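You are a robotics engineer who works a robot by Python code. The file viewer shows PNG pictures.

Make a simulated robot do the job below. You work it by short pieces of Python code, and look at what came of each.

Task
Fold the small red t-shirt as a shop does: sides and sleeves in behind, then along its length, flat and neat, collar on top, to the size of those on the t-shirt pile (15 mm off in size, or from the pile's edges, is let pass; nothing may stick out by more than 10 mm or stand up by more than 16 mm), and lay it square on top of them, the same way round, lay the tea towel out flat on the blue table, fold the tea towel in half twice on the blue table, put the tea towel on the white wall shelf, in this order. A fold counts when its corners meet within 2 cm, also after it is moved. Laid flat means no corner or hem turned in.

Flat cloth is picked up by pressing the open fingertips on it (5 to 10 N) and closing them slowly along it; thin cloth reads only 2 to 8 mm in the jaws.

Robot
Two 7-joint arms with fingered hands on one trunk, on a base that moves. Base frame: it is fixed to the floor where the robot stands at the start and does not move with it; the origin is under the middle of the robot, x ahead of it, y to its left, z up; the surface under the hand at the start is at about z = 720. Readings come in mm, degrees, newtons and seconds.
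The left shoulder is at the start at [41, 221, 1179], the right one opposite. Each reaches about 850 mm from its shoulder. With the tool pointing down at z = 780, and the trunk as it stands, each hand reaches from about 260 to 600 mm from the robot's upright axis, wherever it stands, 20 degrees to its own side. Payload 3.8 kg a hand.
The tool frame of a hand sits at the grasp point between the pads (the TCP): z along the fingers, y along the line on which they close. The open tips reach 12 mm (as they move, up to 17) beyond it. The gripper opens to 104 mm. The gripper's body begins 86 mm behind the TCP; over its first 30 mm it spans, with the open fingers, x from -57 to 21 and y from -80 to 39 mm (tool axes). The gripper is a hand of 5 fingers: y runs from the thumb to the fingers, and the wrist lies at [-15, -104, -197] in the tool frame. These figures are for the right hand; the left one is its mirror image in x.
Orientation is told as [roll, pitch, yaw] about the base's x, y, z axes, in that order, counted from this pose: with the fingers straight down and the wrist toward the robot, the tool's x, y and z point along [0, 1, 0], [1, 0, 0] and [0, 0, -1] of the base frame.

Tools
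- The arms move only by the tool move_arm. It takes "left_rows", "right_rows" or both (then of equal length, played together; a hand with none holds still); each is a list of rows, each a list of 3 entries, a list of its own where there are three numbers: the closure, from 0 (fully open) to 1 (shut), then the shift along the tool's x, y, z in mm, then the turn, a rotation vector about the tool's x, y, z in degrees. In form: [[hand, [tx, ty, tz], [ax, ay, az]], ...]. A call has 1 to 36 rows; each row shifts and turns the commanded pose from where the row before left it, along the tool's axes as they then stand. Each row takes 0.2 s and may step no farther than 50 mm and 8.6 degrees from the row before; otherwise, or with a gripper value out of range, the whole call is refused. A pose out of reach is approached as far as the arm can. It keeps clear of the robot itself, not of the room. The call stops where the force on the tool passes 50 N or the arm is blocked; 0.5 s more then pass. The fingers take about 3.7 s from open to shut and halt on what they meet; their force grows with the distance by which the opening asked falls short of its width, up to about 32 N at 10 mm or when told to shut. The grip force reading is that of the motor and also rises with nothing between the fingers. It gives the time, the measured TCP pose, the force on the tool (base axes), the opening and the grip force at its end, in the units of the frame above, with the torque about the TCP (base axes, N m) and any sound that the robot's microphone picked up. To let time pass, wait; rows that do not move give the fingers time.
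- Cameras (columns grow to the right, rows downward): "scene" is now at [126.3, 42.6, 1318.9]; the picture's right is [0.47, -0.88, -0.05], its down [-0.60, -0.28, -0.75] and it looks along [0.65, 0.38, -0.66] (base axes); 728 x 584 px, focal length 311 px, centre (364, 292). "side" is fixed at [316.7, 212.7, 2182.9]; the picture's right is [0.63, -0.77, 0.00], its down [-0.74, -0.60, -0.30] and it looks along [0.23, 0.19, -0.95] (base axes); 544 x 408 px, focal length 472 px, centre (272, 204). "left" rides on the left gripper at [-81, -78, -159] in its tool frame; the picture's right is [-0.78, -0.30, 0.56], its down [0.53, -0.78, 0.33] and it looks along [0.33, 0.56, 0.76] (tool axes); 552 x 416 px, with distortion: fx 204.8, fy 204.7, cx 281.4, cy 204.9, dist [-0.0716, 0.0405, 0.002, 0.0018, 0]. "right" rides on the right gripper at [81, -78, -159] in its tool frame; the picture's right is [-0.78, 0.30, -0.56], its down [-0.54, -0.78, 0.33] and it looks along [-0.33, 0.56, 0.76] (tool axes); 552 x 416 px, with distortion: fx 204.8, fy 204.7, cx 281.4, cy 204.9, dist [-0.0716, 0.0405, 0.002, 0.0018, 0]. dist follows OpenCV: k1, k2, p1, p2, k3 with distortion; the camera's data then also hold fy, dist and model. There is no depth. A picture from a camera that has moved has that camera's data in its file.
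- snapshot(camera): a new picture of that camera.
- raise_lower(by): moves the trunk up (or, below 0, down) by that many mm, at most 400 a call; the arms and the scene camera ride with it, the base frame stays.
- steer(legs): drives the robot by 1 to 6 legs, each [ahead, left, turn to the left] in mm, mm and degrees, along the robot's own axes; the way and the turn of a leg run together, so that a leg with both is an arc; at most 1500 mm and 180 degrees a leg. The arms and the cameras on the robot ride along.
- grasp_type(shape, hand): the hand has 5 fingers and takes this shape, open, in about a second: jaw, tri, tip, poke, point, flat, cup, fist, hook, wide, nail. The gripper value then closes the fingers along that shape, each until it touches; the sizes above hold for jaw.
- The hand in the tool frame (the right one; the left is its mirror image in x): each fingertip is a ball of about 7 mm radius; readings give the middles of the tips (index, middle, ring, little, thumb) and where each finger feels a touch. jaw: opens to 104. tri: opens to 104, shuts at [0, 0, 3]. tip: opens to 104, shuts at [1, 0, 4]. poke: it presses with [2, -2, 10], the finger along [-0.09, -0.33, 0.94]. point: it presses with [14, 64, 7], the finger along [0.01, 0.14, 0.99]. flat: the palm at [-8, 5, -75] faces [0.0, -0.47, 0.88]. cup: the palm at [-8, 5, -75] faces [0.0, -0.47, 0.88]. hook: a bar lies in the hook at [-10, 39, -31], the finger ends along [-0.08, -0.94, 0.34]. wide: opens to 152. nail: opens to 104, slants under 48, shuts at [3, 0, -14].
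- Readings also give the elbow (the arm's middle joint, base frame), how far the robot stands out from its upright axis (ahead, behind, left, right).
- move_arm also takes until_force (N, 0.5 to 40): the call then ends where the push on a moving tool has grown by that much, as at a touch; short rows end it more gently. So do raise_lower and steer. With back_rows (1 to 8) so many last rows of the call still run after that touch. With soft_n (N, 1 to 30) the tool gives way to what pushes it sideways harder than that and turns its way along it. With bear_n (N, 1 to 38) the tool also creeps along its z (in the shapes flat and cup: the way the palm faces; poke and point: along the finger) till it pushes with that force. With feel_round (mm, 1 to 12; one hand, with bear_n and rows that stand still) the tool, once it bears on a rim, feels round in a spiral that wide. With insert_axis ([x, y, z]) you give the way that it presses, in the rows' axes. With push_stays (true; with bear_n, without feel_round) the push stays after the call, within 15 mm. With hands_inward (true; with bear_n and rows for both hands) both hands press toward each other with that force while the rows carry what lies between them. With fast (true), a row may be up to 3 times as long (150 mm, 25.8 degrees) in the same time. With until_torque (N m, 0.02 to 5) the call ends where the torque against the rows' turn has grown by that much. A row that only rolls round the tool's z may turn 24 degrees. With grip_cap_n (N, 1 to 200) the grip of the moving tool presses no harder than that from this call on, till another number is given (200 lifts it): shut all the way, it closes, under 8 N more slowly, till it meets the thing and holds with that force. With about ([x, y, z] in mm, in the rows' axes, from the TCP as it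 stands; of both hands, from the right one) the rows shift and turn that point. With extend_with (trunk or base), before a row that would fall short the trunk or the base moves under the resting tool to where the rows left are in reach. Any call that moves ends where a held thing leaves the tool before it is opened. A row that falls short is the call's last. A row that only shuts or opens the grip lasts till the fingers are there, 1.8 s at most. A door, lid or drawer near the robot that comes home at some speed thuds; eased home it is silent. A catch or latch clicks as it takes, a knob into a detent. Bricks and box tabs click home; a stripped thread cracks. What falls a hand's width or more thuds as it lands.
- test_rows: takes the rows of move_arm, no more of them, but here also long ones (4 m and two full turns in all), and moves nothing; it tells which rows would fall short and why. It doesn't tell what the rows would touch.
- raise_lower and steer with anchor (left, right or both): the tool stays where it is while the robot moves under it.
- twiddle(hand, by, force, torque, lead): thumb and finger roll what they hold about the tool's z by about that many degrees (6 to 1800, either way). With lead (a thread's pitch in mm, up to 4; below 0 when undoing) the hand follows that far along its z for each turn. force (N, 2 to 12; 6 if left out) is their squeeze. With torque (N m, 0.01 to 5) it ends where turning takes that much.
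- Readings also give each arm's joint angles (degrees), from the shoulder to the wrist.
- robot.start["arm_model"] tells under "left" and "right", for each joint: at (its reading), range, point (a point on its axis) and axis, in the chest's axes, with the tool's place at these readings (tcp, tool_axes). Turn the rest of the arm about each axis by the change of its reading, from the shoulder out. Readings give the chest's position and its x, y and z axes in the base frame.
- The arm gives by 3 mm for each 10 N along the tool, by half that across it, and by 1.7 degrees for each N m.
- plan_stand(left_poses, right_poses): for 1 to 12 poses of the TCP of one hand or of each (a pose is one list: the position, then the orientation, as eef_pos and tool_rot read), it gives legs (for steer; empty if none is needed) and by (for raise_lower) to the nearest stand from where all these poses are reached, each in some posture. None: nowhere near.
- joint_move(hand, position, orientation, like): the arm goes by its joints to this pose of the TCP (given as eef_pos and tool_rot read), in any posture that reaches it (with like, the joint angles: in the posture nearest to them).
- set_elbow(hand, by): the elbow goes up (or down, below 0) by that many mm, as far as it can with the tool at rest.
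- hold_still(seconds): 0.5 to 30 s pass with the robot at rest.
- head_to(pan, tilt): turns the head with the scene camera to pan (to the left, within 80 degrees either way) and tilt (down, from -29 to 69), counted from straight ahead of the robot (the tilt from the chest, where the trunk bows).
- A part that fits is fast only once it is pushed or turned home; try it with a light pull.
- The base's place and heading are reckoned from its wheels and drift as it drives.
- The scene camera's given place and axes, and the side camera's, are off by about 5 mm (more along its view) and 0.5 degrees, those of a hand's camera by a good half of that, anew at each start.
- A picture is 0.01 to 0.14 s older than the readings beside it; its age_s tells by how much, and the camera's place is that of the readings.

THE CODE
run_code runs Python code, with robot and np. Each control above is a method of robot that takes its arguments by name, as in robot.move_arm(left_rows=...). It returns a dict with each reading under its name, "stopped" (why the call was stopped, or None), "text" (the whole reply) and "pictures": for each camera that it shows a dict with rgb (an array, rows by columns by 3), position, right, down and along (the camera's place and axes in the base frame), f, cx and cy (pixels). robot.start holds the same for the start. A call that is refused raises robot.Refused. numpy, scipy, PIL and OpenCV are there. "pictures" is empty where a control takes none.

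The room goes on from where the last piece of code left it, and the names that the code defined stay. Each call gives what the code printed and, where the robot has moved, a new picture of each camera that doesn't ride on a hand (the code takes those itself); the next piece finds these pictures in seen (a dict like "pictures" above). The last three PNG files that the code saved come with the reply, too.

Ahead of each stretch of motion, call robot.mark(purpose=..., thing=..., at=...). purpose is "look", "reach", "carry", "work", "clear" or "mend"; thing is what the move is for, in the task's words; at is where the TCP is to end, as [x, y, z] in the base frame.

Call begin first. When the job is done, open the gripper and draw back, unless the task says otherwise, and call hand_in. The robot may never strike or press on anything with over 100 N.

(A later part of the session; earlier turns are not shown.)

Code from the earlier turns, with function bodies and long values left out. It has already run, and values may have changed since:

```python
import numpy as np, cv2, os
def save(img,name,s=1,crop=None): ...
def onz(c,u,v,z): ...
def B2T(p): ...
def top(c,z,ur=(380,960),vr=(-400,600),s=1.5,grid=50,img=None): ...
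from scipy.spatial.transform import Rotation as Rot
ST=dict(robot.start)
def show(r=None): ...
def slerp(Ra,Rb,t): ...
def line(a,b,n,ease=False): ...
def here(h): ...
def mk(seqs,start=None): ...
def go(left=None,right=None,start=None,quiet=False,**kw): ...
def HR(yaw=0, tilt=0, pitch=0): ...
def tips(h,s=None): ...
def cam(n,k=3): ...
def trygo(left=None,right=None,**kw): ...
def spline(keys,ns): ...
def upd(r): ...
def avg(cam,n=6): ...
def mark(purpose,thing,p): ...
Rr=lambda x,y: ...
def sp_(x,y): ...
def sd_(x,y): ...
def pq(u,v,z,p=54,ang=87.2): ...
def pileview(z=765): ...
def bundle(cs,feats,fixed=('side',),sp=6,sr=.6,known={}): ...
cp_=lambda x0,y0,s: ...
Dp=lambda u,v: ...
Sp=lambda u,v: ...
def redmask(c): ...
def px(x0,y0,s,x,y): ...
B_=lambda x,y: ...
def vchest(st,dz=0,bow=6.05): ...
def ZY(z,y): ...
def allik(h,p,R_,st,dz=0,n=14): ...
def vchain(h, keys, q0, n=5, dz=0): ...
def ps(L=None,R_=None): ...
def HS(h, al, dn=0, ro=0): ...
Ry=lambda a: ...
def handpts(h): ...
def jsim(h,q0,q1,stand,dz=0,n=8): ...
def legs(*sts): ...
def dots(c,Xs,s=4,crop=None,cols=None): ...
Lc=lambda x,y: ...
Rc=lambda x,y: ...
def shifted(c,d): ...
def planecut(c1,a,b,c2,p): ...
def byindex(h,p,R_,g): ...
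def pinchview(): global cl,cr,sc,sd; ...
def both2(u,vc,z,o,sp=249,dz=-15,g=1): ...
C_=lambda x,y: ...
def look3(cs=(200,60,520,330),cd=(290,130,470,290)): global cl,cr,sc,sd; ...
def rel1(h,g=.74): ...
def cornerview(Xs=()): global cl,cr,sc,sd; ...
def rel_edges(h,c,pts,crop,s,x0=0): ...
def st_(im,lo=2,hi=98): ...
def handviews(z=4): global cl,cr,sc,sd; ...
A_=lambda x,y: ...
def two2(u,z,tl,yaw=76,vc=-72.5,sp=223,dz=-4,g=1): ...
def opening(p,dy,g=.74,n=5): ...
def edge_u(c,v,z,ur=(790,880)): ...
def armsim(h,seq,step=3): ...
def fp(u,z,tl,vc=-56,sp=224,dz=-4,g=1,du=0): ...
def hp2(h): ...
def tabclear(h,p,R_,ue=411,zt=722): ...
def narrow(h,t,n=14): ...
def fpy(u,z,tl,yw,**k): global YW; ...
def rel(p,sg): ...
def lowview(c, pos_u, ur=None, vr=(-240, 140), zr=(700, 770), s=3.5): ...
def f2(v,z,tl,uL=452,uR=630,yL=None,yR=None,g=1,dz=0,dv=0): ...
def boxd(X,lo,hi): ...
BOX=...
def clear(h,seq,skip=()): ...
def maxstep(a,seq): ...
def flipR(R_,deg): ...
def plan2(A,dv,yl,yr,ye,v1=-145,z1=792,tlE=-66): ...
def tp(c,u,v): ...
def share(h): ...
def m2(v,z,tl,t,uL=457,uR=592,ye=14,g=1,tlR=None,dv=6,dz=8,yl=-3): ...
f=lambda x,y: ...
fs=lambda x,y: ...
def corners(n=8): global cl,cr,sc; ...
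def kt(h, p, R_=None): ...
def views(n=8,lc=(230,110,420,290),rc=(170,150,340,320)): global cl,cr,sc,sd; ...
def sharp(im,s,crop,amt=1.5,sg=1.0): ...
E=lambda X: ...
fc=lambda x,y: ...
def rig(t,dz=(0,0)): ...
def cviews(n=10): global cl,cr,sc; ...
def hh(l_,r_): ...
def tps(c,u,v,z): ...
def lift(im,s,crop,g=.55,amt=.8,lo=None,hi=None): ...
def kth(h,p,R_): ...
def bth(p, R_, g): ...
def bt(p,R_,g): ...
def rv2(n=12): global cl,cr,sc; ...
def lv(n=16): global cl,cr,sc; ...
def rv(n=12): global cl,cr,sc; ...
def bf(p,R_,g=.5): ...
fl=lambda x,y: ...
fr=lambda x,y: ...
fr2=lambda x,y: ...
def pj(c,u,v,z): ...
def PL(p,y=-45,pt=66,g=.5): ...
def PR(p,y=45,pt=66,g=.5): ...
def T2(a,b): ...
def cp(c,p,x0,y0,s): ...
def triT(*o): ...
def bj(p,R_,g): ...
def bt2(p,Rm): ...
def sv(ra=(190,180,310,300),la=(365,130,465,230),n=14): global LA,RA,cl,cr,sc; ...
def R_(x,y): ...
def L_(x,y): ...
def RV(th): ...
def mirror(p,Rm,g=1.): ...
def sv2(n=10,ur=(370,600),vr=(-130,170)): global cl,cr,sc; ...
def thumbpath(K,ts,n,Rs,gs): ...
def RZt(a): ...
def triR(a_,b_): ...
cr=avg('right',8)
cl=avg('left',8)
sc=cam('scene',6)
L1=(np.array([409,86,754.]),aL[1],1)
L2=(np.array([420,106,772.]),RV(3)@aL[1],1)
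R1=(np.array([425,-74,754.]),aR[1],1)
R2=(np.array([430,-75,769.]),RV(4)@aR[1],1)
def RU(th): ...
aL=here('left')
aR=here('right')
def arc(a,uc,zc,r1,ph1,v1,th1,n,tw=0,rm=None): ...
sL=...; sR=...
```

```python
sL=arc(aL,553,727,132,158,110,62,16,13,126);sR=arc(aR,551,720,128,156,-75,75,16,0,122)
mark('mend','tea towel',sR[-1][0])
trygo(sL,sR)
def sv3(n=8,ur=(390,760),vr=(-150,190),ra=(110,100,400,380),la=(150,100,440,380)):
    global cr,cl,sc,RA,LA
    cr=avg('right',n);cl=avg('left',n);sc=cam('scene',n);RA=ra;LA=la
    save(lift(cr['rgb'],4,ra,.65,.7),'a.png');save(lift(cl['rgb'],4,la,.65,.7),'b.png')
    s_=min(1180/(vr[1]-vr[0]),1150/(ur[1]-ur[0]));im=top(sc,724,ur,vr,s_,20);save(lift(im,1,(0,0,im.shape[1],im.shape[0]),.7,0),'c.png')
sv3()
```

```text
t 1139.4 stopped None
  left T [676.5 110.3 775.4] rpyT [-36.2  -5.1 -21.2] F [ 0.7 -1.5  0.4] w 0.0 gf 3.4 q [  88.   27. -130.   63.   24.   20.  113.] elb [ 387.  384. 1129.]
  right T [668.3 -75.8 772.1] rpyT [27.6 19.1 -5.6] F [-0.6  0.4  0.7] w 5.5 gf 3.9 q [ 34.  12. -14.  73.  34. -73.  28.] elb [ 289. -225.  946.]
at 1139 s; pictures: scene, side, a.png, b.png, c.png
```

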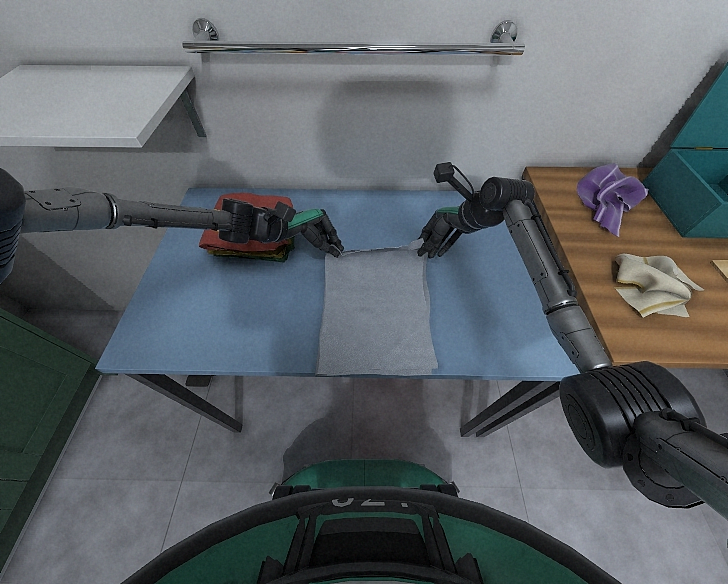

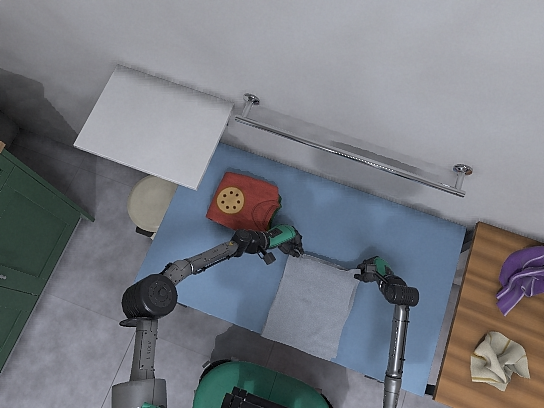

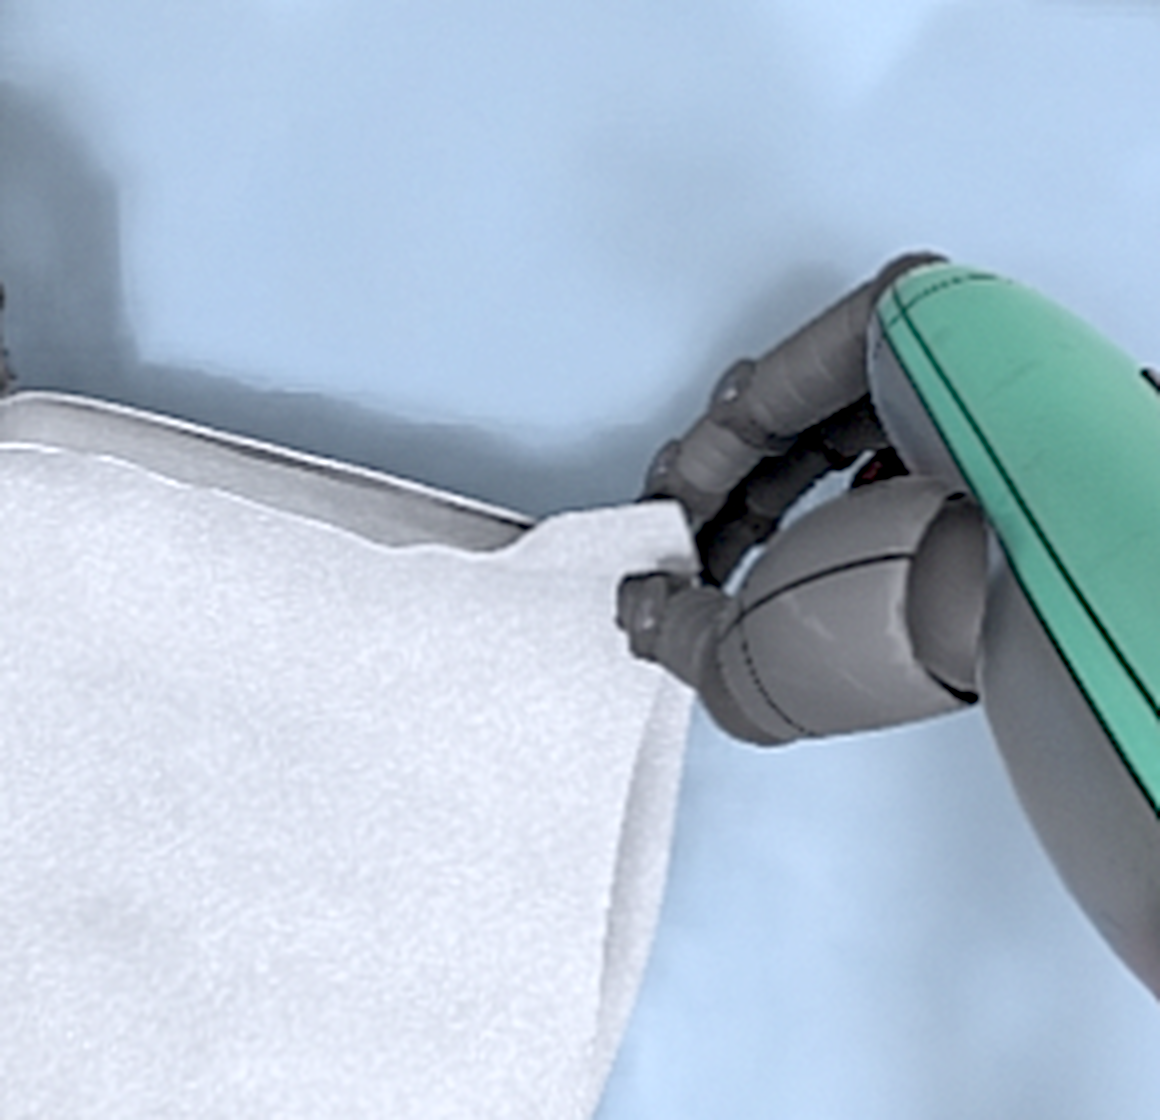

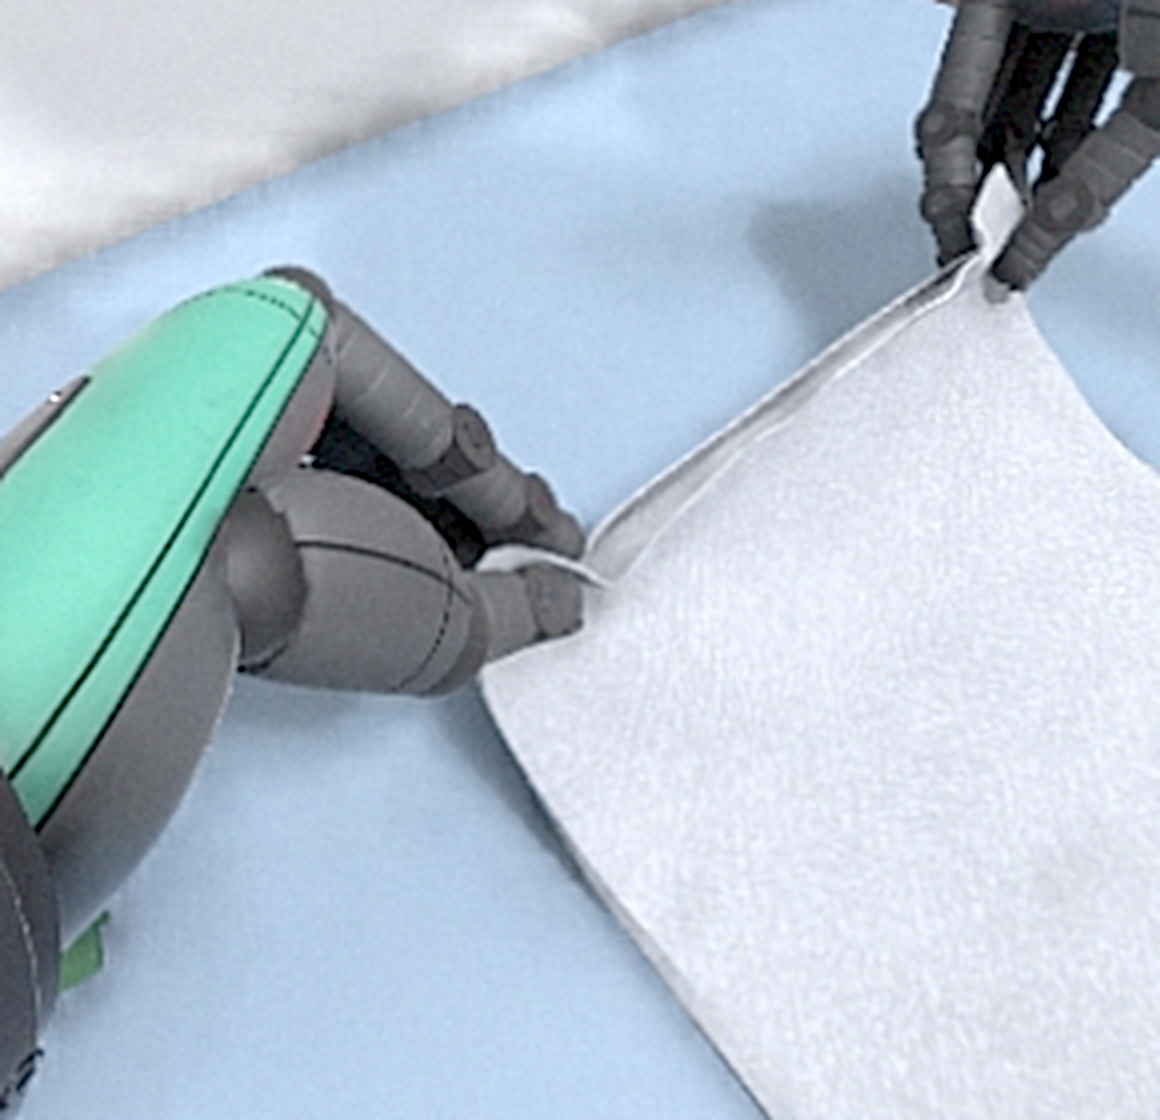

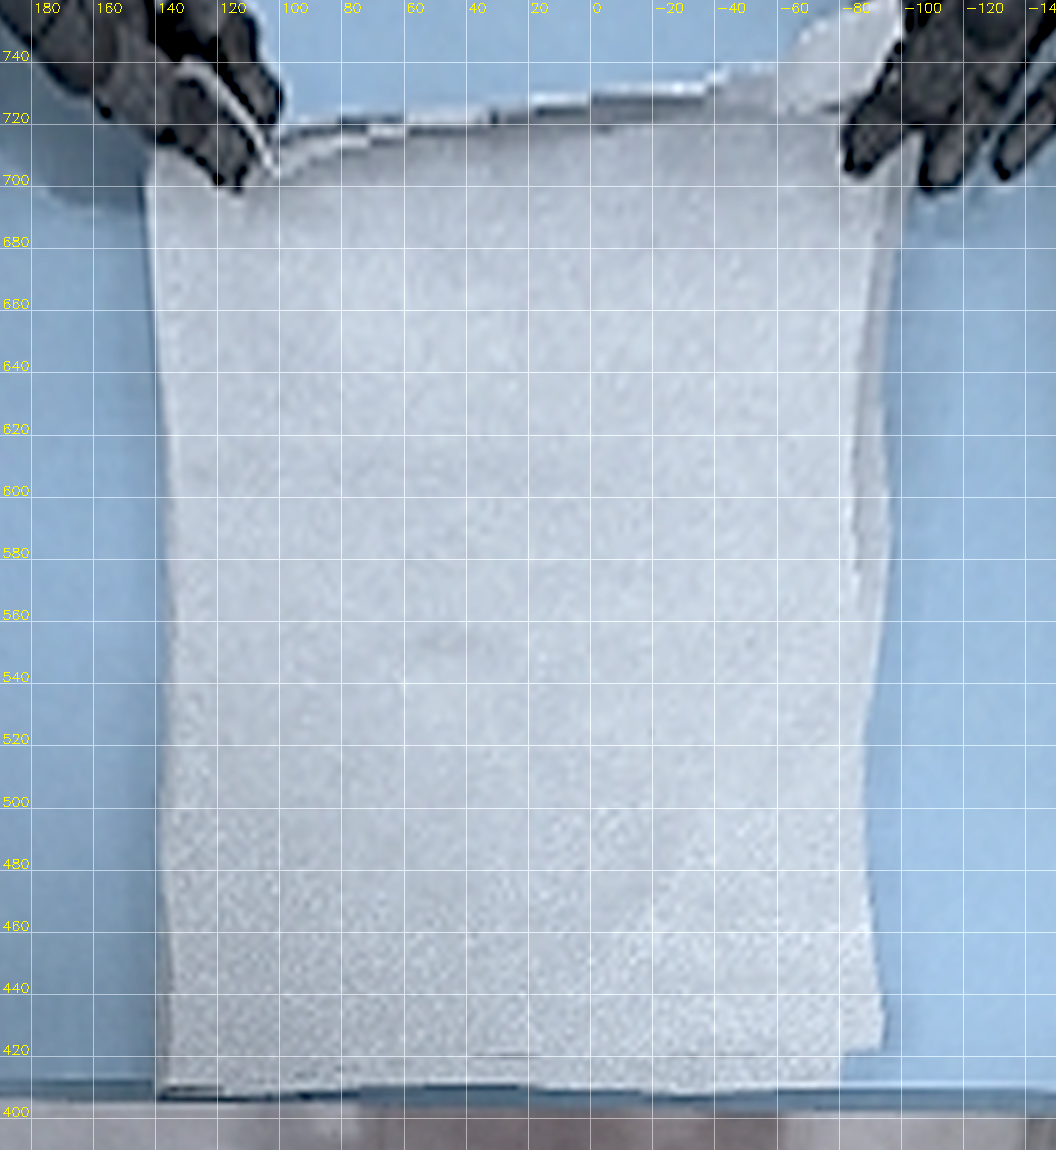

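```python
aL=here('left')
Rd=HR(-15,-15,-8)
k1=bj((681,108,738.5),Rd,1)
s1=line(aL,k1,6,True)
Ro=HR(-15,-15,0)
s2=[bj((681-.5*i,108,739+1.2*i),slerp(Rd,Ro,i/4),round(1-.28*i/4,3)) for i in range(1,5)]
k3=bj((668,106,775),HR(-22,-14,4),.66)
Rp=HR(-70,0,10)
k4=bj((560,40,800),HR(-48,-6,10),.45);k5=bj((440,-78,765),Rp,.3)
s3=spline([s2[-1],k3,k4,k5],[3,6,7])
seq=s1+s2+s3
print(maxstep(aL,seq),clear('left',seq))
print(robot.test_rows(**mk({'left':seq}))['text'][:600])
print(robot.start['arm_model']['left'].keys() if hasattr(robot.start['arm_model']['left'],'keys') else '')
```

```text
(np.float64(33.1), np.float64(5.4)) {'pile': (25, 0, 4), 'table': (5, 5, 0)}
left hand would fall short: row 6 (row 6: joint 3, 7 at its end (1 is at the shoulder); short by 3.0 mm and 4.0 degrees; another posture of the arm reaches the last pose; with extend_with the robot looks for a place from which the rows are in reach)
left fingertips at the last pose, as now bent (base frame): [[473.0, 38.0, 772.0], [488.0, 50.0, 771.0], [496.0, 63.0, 776.0], [508.0, 72.0, 788.0], [471.0, 52.0, 770.0]]
dict_keys(['at', 'range', 'point', 'axis', 'slides', 'tcp', 'tool_axes'])
at 1139 s; pictures: scene, side
```

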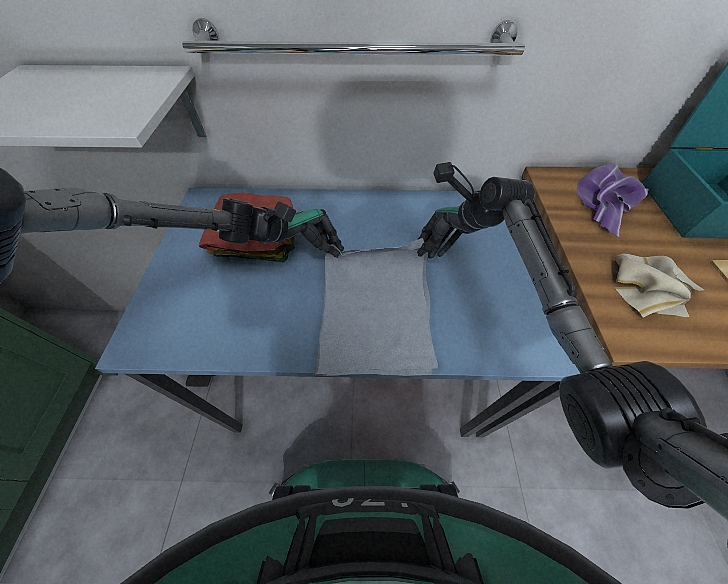

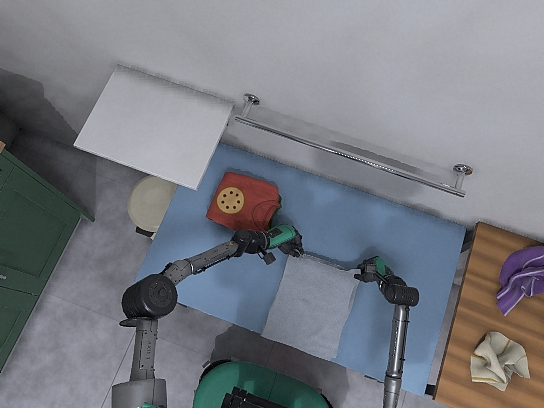

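```python
Rd=HR(-22,-17,-1)
k1=bj((681,108,737),Rd,1)
s1=line(aL,k1,6,True)
Ro=HR(-22,-17,3)
s2=[bj((681-.5*i,108,737.5+1.2*i),slerp(Rd,Ro,i/4),round(1-.28*i/4,3)) for i in range(1,5)]
k3=bj((668,106,775),HR(-27,-14,6),.66)
Rp=HR(-70,0,10)
k4=bj((560,40,800),HR(-48,-6,10),.45);k5=bj((440,-78,765),Rp,.3)
s3=spline([s2[-1],k3,k4,k5],[3,6,7])
seq=s1+s2+s3
print(maxstep(aL,seq),clear('left',seq))
t=robot.test_rows(**mk({'left':seq}))['text'];print(t[:300])
if t.startswith('every'):
    mark('mend','tea towel',k5[0])
    go(s1,quiet=False)
    cl0=avg('left',3);save(lift(cl0['rgb'],5,(200,130,440,340),.65,.7),'d.png')
    go(s2+s3[:5])
    sv3(6)
```

```text
(np.float64(33.1), np.float64(4.2)) {'pile': (26, 0, 4), 'table': (6, 5, 0)}
every row is in reach
left fingertips at the last pose, as now bent (base frame): [[473.0, 38.0, 773.0], [488.0, 50.0, 772.0], [496.0, 63.0, 776.0], [508.0, 73.0, 788.0], [471.0, 52.0, 771.0]]
t 1141.0 stopped None
  left T [687.9 105.7 740.7] rpyT [-17.    1.1 -21.9] F [ 0.3 -2.   0.6] w 0.0 gf 3.1 q [  96.   11. -148.   61.   11.    8.  135.] elb [ 411.  315. 1158.]
  right T [668.  -75.6 771.8] rpyT [27.5 19.  -5.6] F [-0.5  2.2  0. ] w 4.7 gf 4.1 q [ 34.  12. -14.  73.  33. -73.  28.] elb [ 289. -226.  946.]
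t 1143.4 stopped None
  left T [665.9  79.5 793.8] rpyT [-11.6  -7.8 -33.7] F [ 0.6 -0.2 -0.1] w 40.6 gf 0.0 q [ 101.   20. -139.   78.    4.   -0.  122.] elb [ 403.  355. 1190.]
  right T [668.3 -76.3 771.6] rpyT [27.5 19.  -5.6] F [-0.6  0.3  0.7] w 4.7 gf 4.0 q [ 34.  12. -14.  73.  33. -73.  28.] elb [ 289. -226.  946.]
at 1143 s; pictures: scene, side, a.png, b.png, c.png
```

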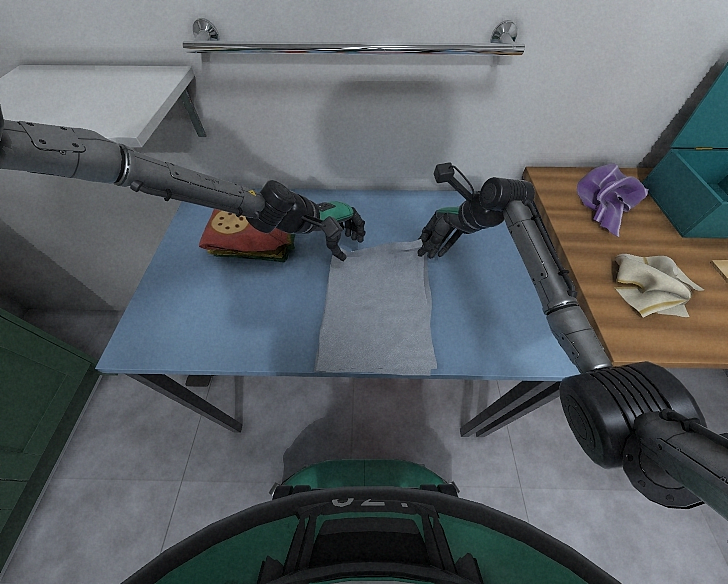

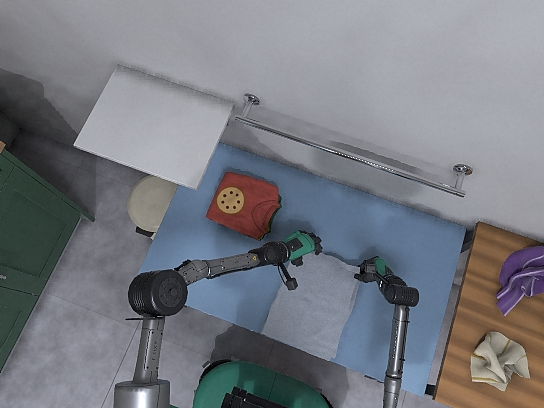

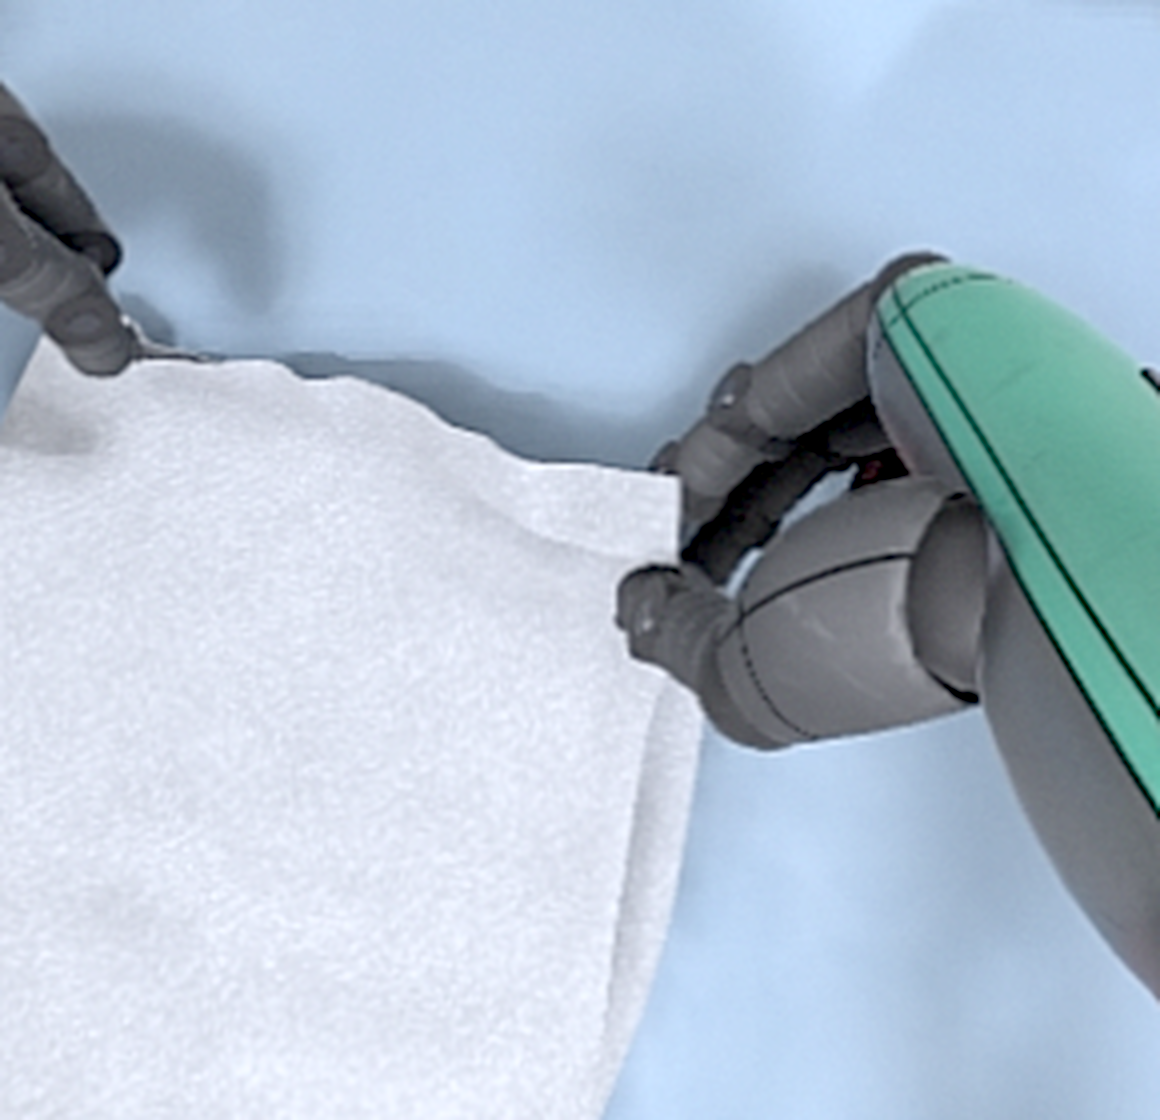

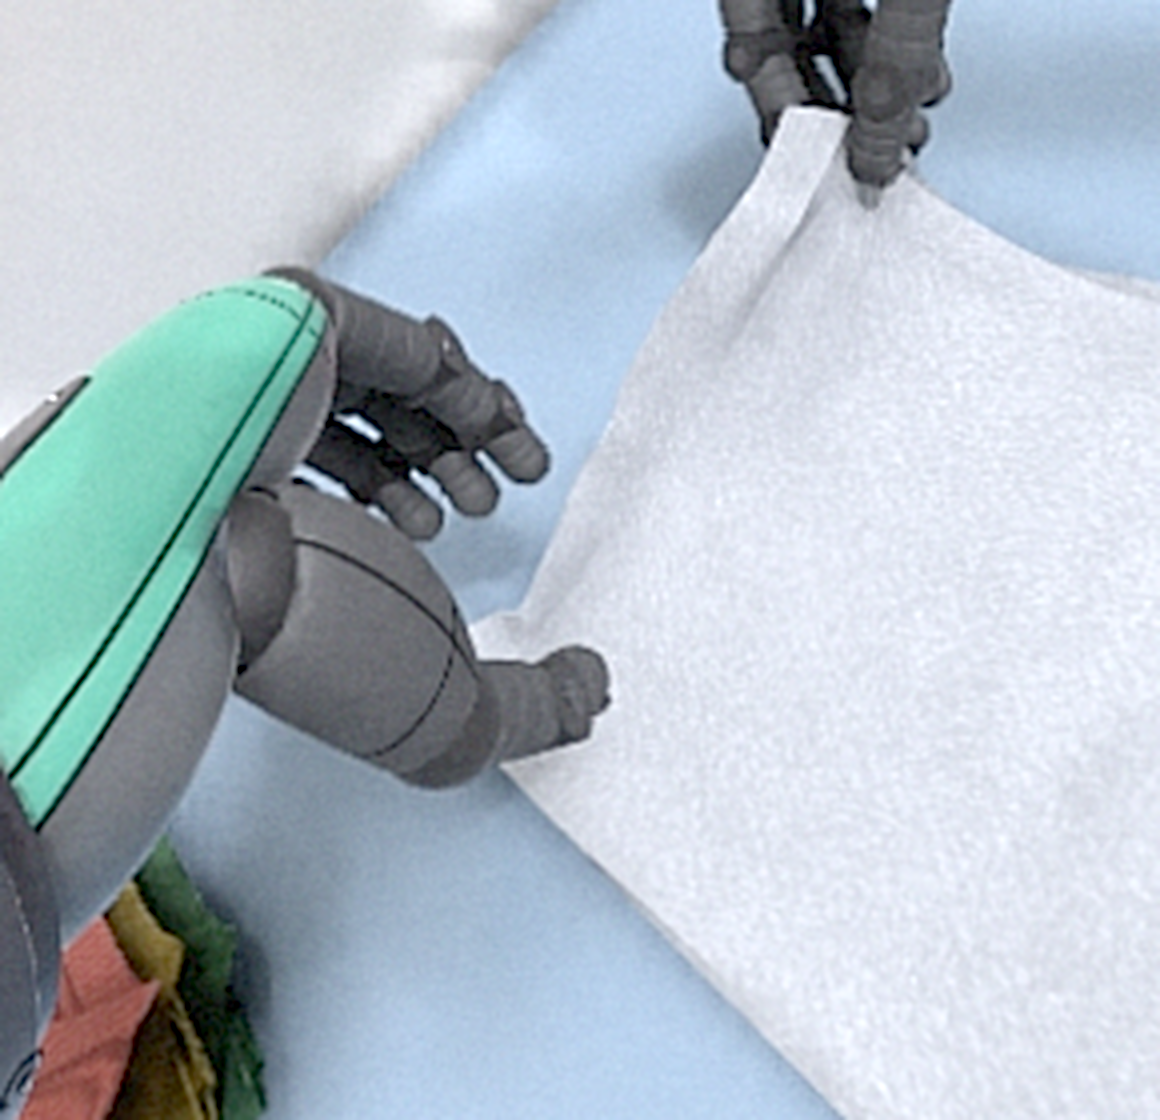

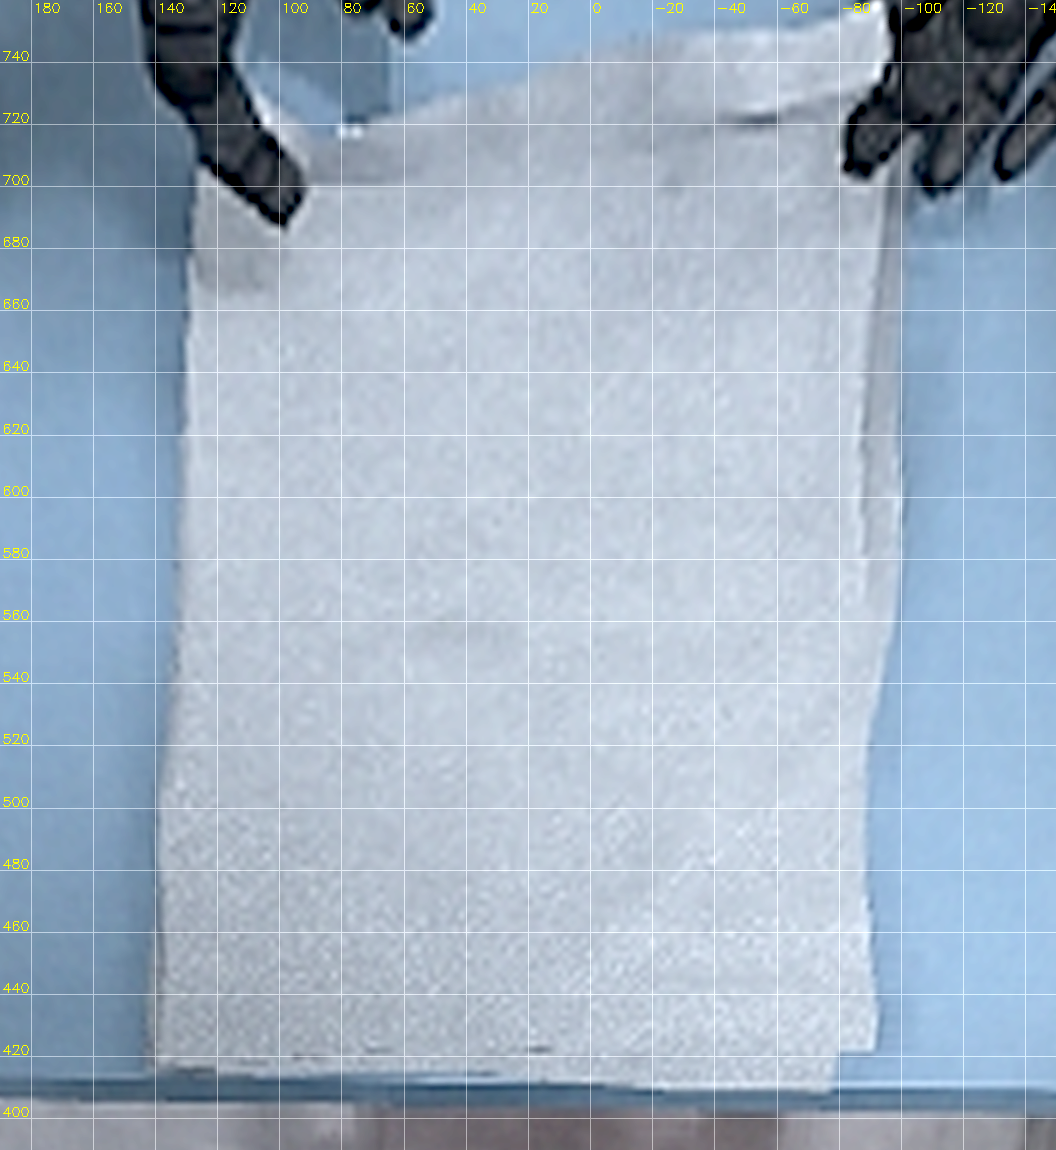

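```python
k5=bj((434,-84,752),Rp,.3)
a=here('left')
s=spline([a,k4,k5],[4,8])
print(maxstep(a,s),clear('left',s))
trygo(s)
cr=avg('right',8);cl=avg('left',8);sc=cam('scene',8)
save(lift(cr['rgb'],4,(60,120,350,410),.65,.7),'a.png');save(lift(cl['rgb'],3,(100,20,500,400),.65,.7),'b.png')
im=top(sc,724,(390,760),(-150,190),3.1,20);save(lift(im,1,(0,0,im.shape[1],im.shape[0]),.7,0),'c.png')
print(tips('left').round(1))
```

```text
(np.float64(31.6), np.float64(3.7)) {'table': (29, 11, 1)}
t 1146.3 stopped None
  left T [ 447.8 -123.9  761.4] rpyT [  0.1  -9.9 -70.2] F [ 0.5 -0.2  0. ] w 73.7 gf 0.1 q [  92.    3. -129.   95.   13.  -20.   85.] elb [ 414.  267. 1145.]
  right T [668.3 -76.8 771.8] rpyT [27.5 19.  -5.6] F [-0.3  0.3  0.2] w 4.7 gf 3.8 q [ 34.  12. -14.  73.  33. -73.  28.] elb [ 289. -226.  945.]
[[ 456.7 -167.1  764.1]
 [ 473.  -160.4  764.4]
 [ 489.3 -155.5  769.1]
 [ 500.7 -148.3  781.8]
 [ 433.1  -83.8  751. ]]
at 1146 s; pictures: scene, side, a.png, b.png, c.png
```

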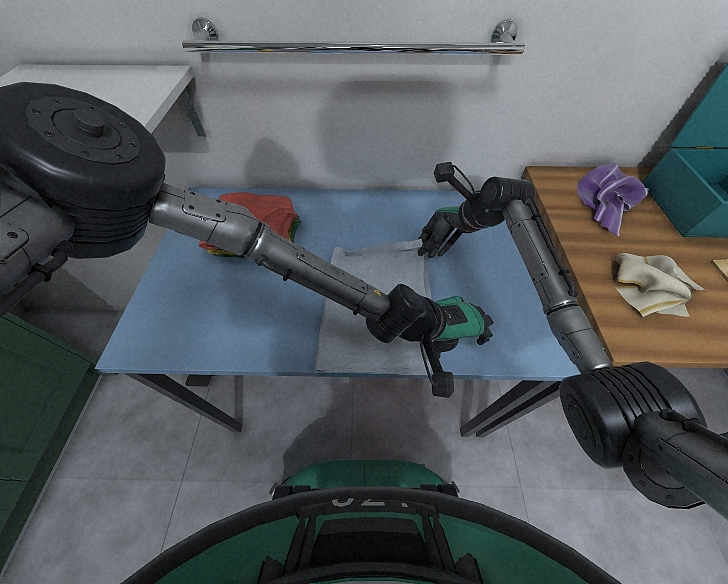

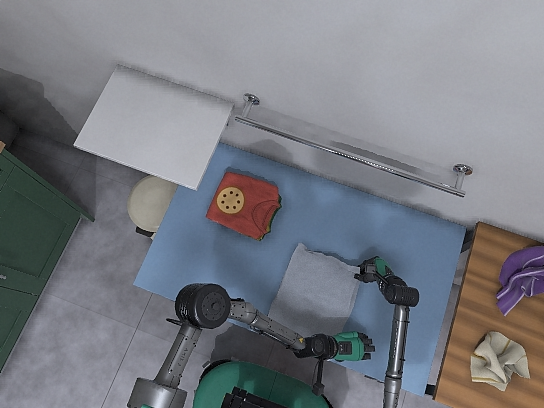

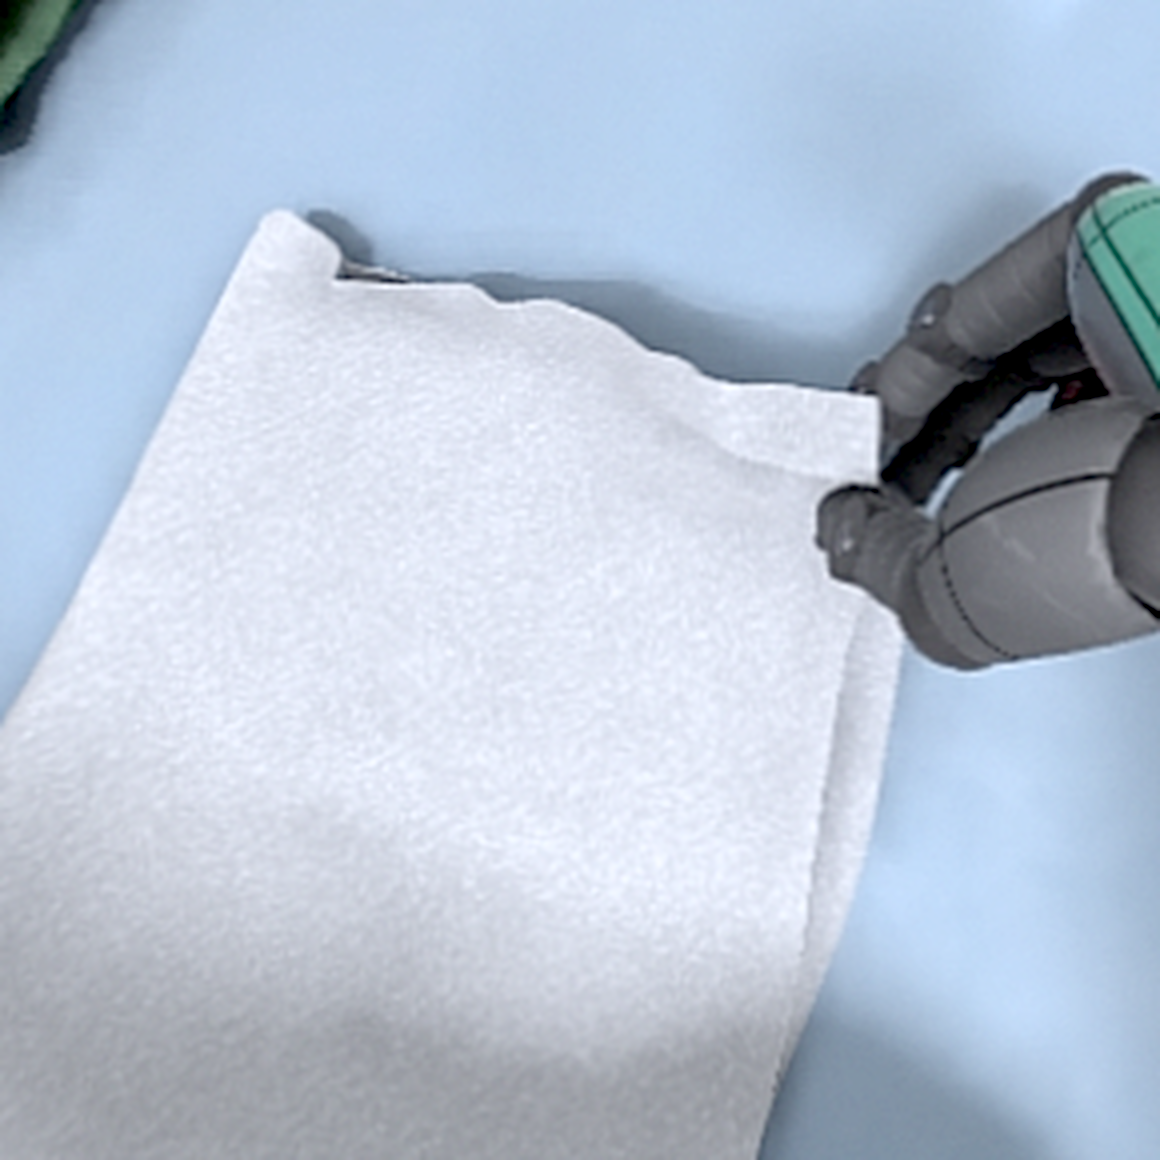

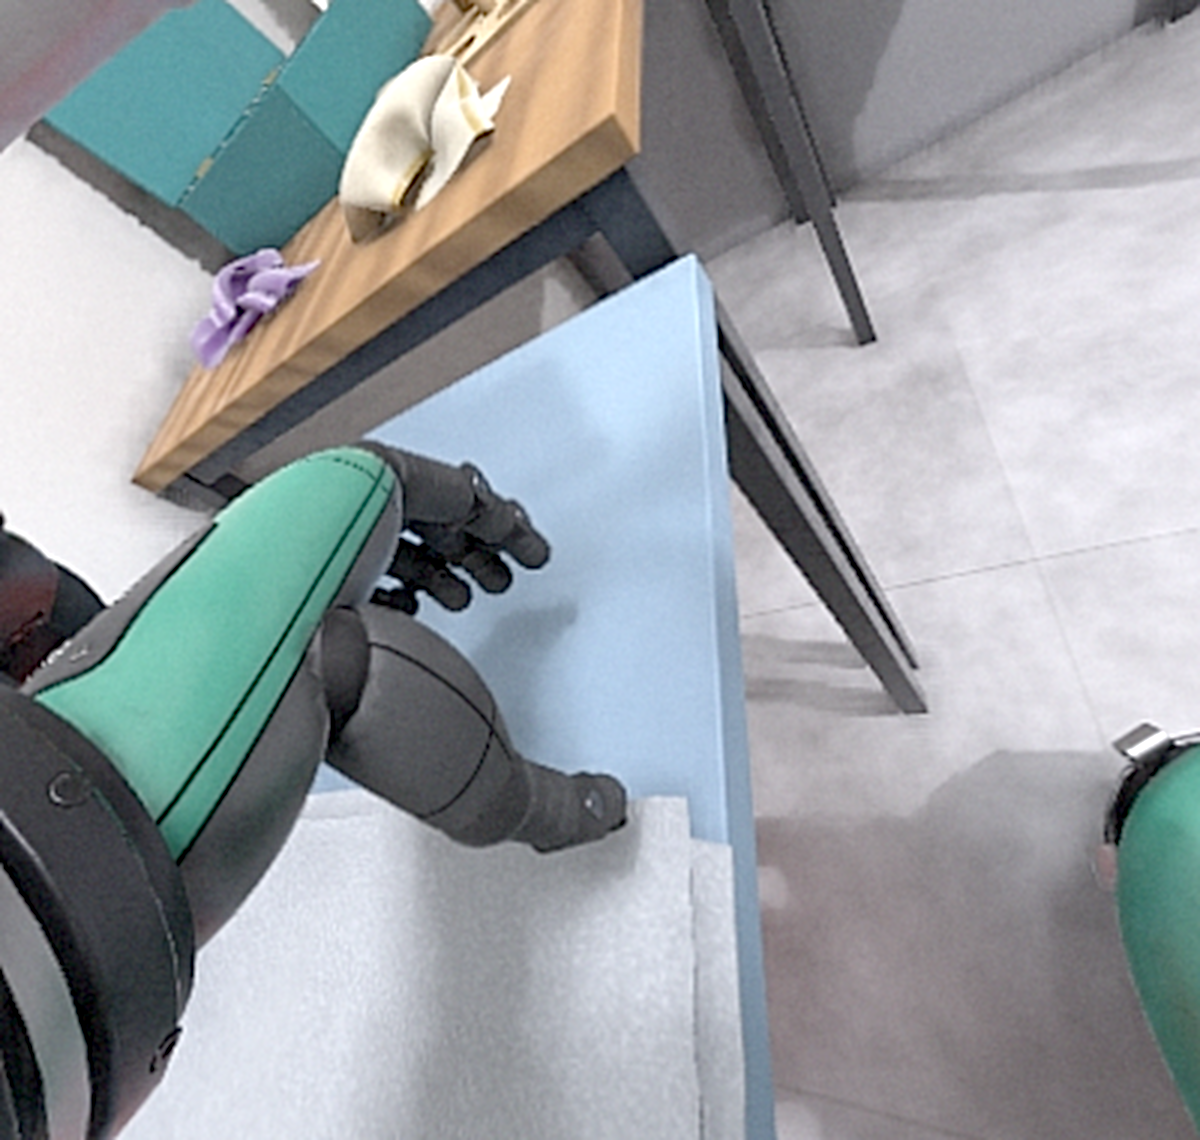

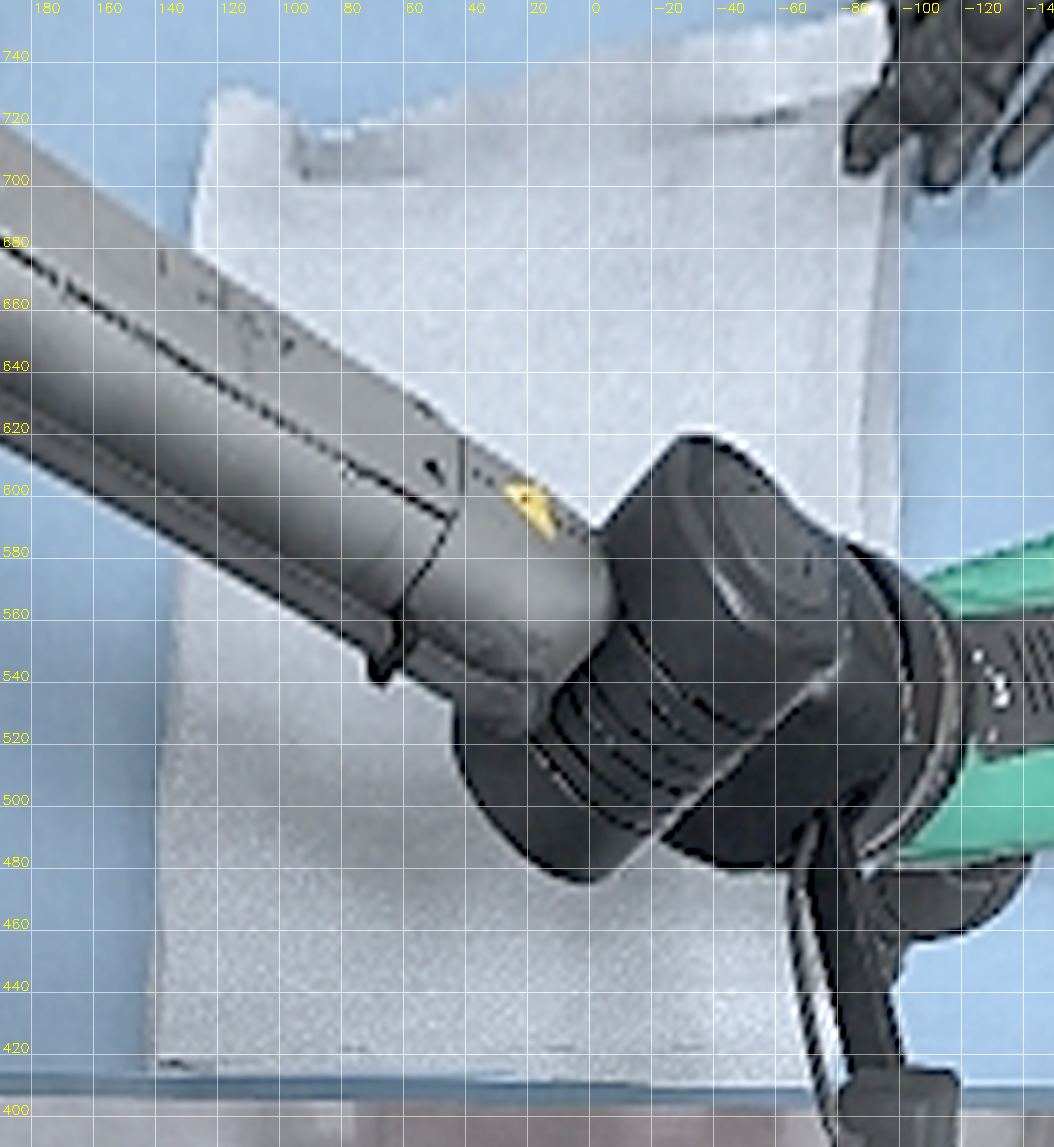

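```python
def onT(c,x,y,z): return B2T(onz(c,x,y,z)).round(1)
cl=avg('left',16)
im=top(cl,726,(400,560),(-130,-30),7,10);save(lift(im,1,(0,0,im.shape[1],im.shape[0]),.8,0),'a.png')
save(lift(cl['rgb'],10,(250,250,360,330),.8,.7),'b.png')
print([pj(cl,*p) for p in tips('left')])
```

```text
[(np.float64(278.9), np.float64(205.4)), (np.float64(266.4), np.float64(214.4)), (np.float64(252.0), np.float64(220.0)), (np.float64(235.3), np.float64(223.5)), (np.float64(302.6), np.float64(289.9))]
at 1146 s; pictures: a.png, b.png
```

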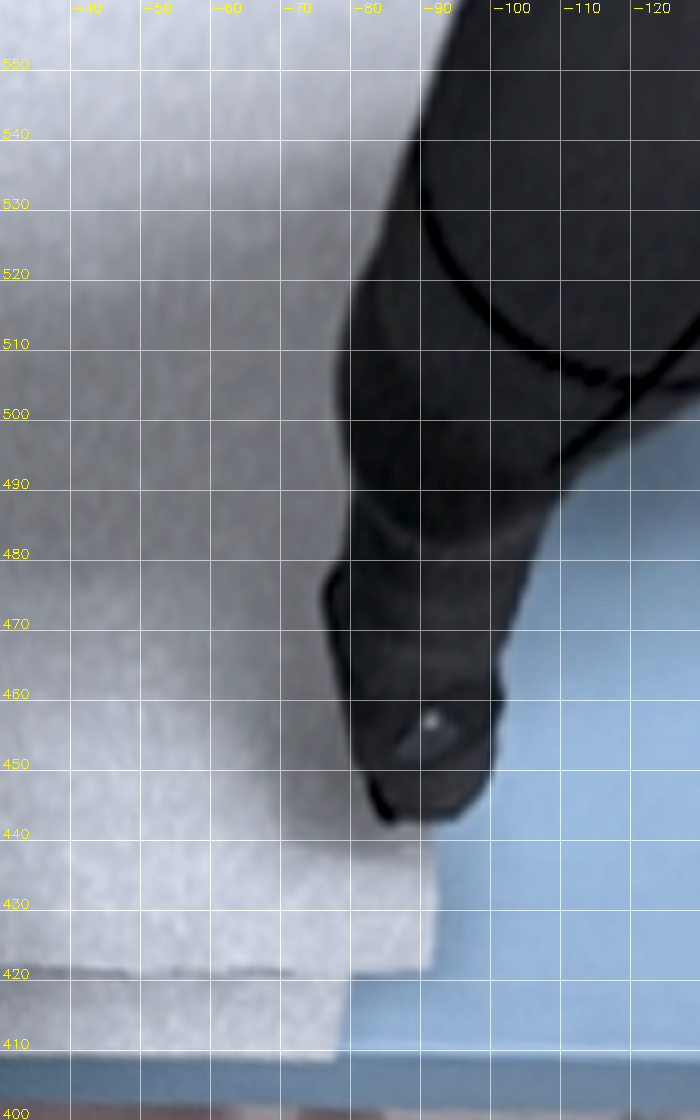

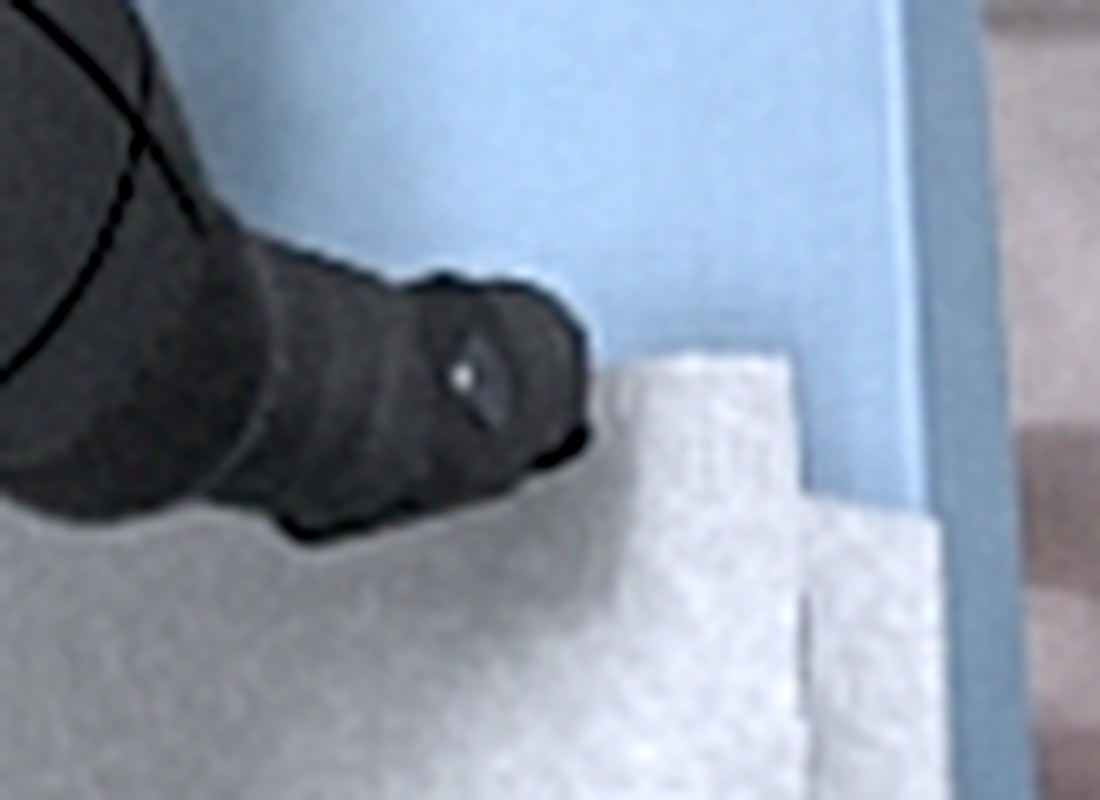

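```python
a=here('left')
k1=bj((427.3,-86.8,738),Rp,.3);k2=bj((427.3,-86.8,724),Rp,.3)
mark('work','tea towel',k2[0])
go(line(a,k1,3,True),quiet=True)
go(line(k1,k2,10),until_force=6)
print(tips('left').round(1))
upd(robot.hold_still(seconds=.5));show()
print([l for l in ST['text'].split('\n') if 'touch' in l])
cl=avg('left',12)
save(lift(cl['rgb'],10,(250,250,360,330),.8,.7),'b.png')
```

```text
t 1149.3 stopped stopped in row 8 (left hand): the force on the tool changed by as much as was asked; the commanded pose now lies on the row's line, as far along as the tool got
  left T [ 441.5 -127.1  742. ] rpyT [  0.   -9.9 -69.6] F [ 1.1 -0.3  1.1] w 73.3 gf 0.1 q [  82.    6. -122.   93.   18.  -23.   70.] elb [ 404.  281. 1100.]
  right T [668.2 -76.6 771.9] rpyT [27.5 19.  -5.6] F [-0.3 -0.1  0.5] w 4.7 gf 4.0 q [ 34.  12. -14.  73.  33. -73.  28.] elb [ 289. -226.  945.]
[[ 450.9 -170.2  744.8]
 [ 467.1 -163.4  745. ]
 [ 483.4 -158.3  749.7]
 [ 494.7 -151.   762.3]
 [ 426.8  -85.7  731.4]]
t 1149.8 stopped None
  left T [ 441.4 -127.1  742. ] rpyT [  0.   -9.9 -69.6] F [0.8 0.1 1.1] w 72.5 gf 0.2 q [  82.    7. -122.   93.   18.  -23.   70.] elb [ 404.  281. 1100.]
  right T [668.2 -76.6 771.9] rpyT [27.5 19.  -5.6] F [-0.5 -0.2  0.3] w 4.7 gf 4.1 q [ 34.  12. -14.  73.  33. -73.  28.] elb [ 289. -226.  945.]
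[]
at 1150 s; pictures: scene, side, b.png
```

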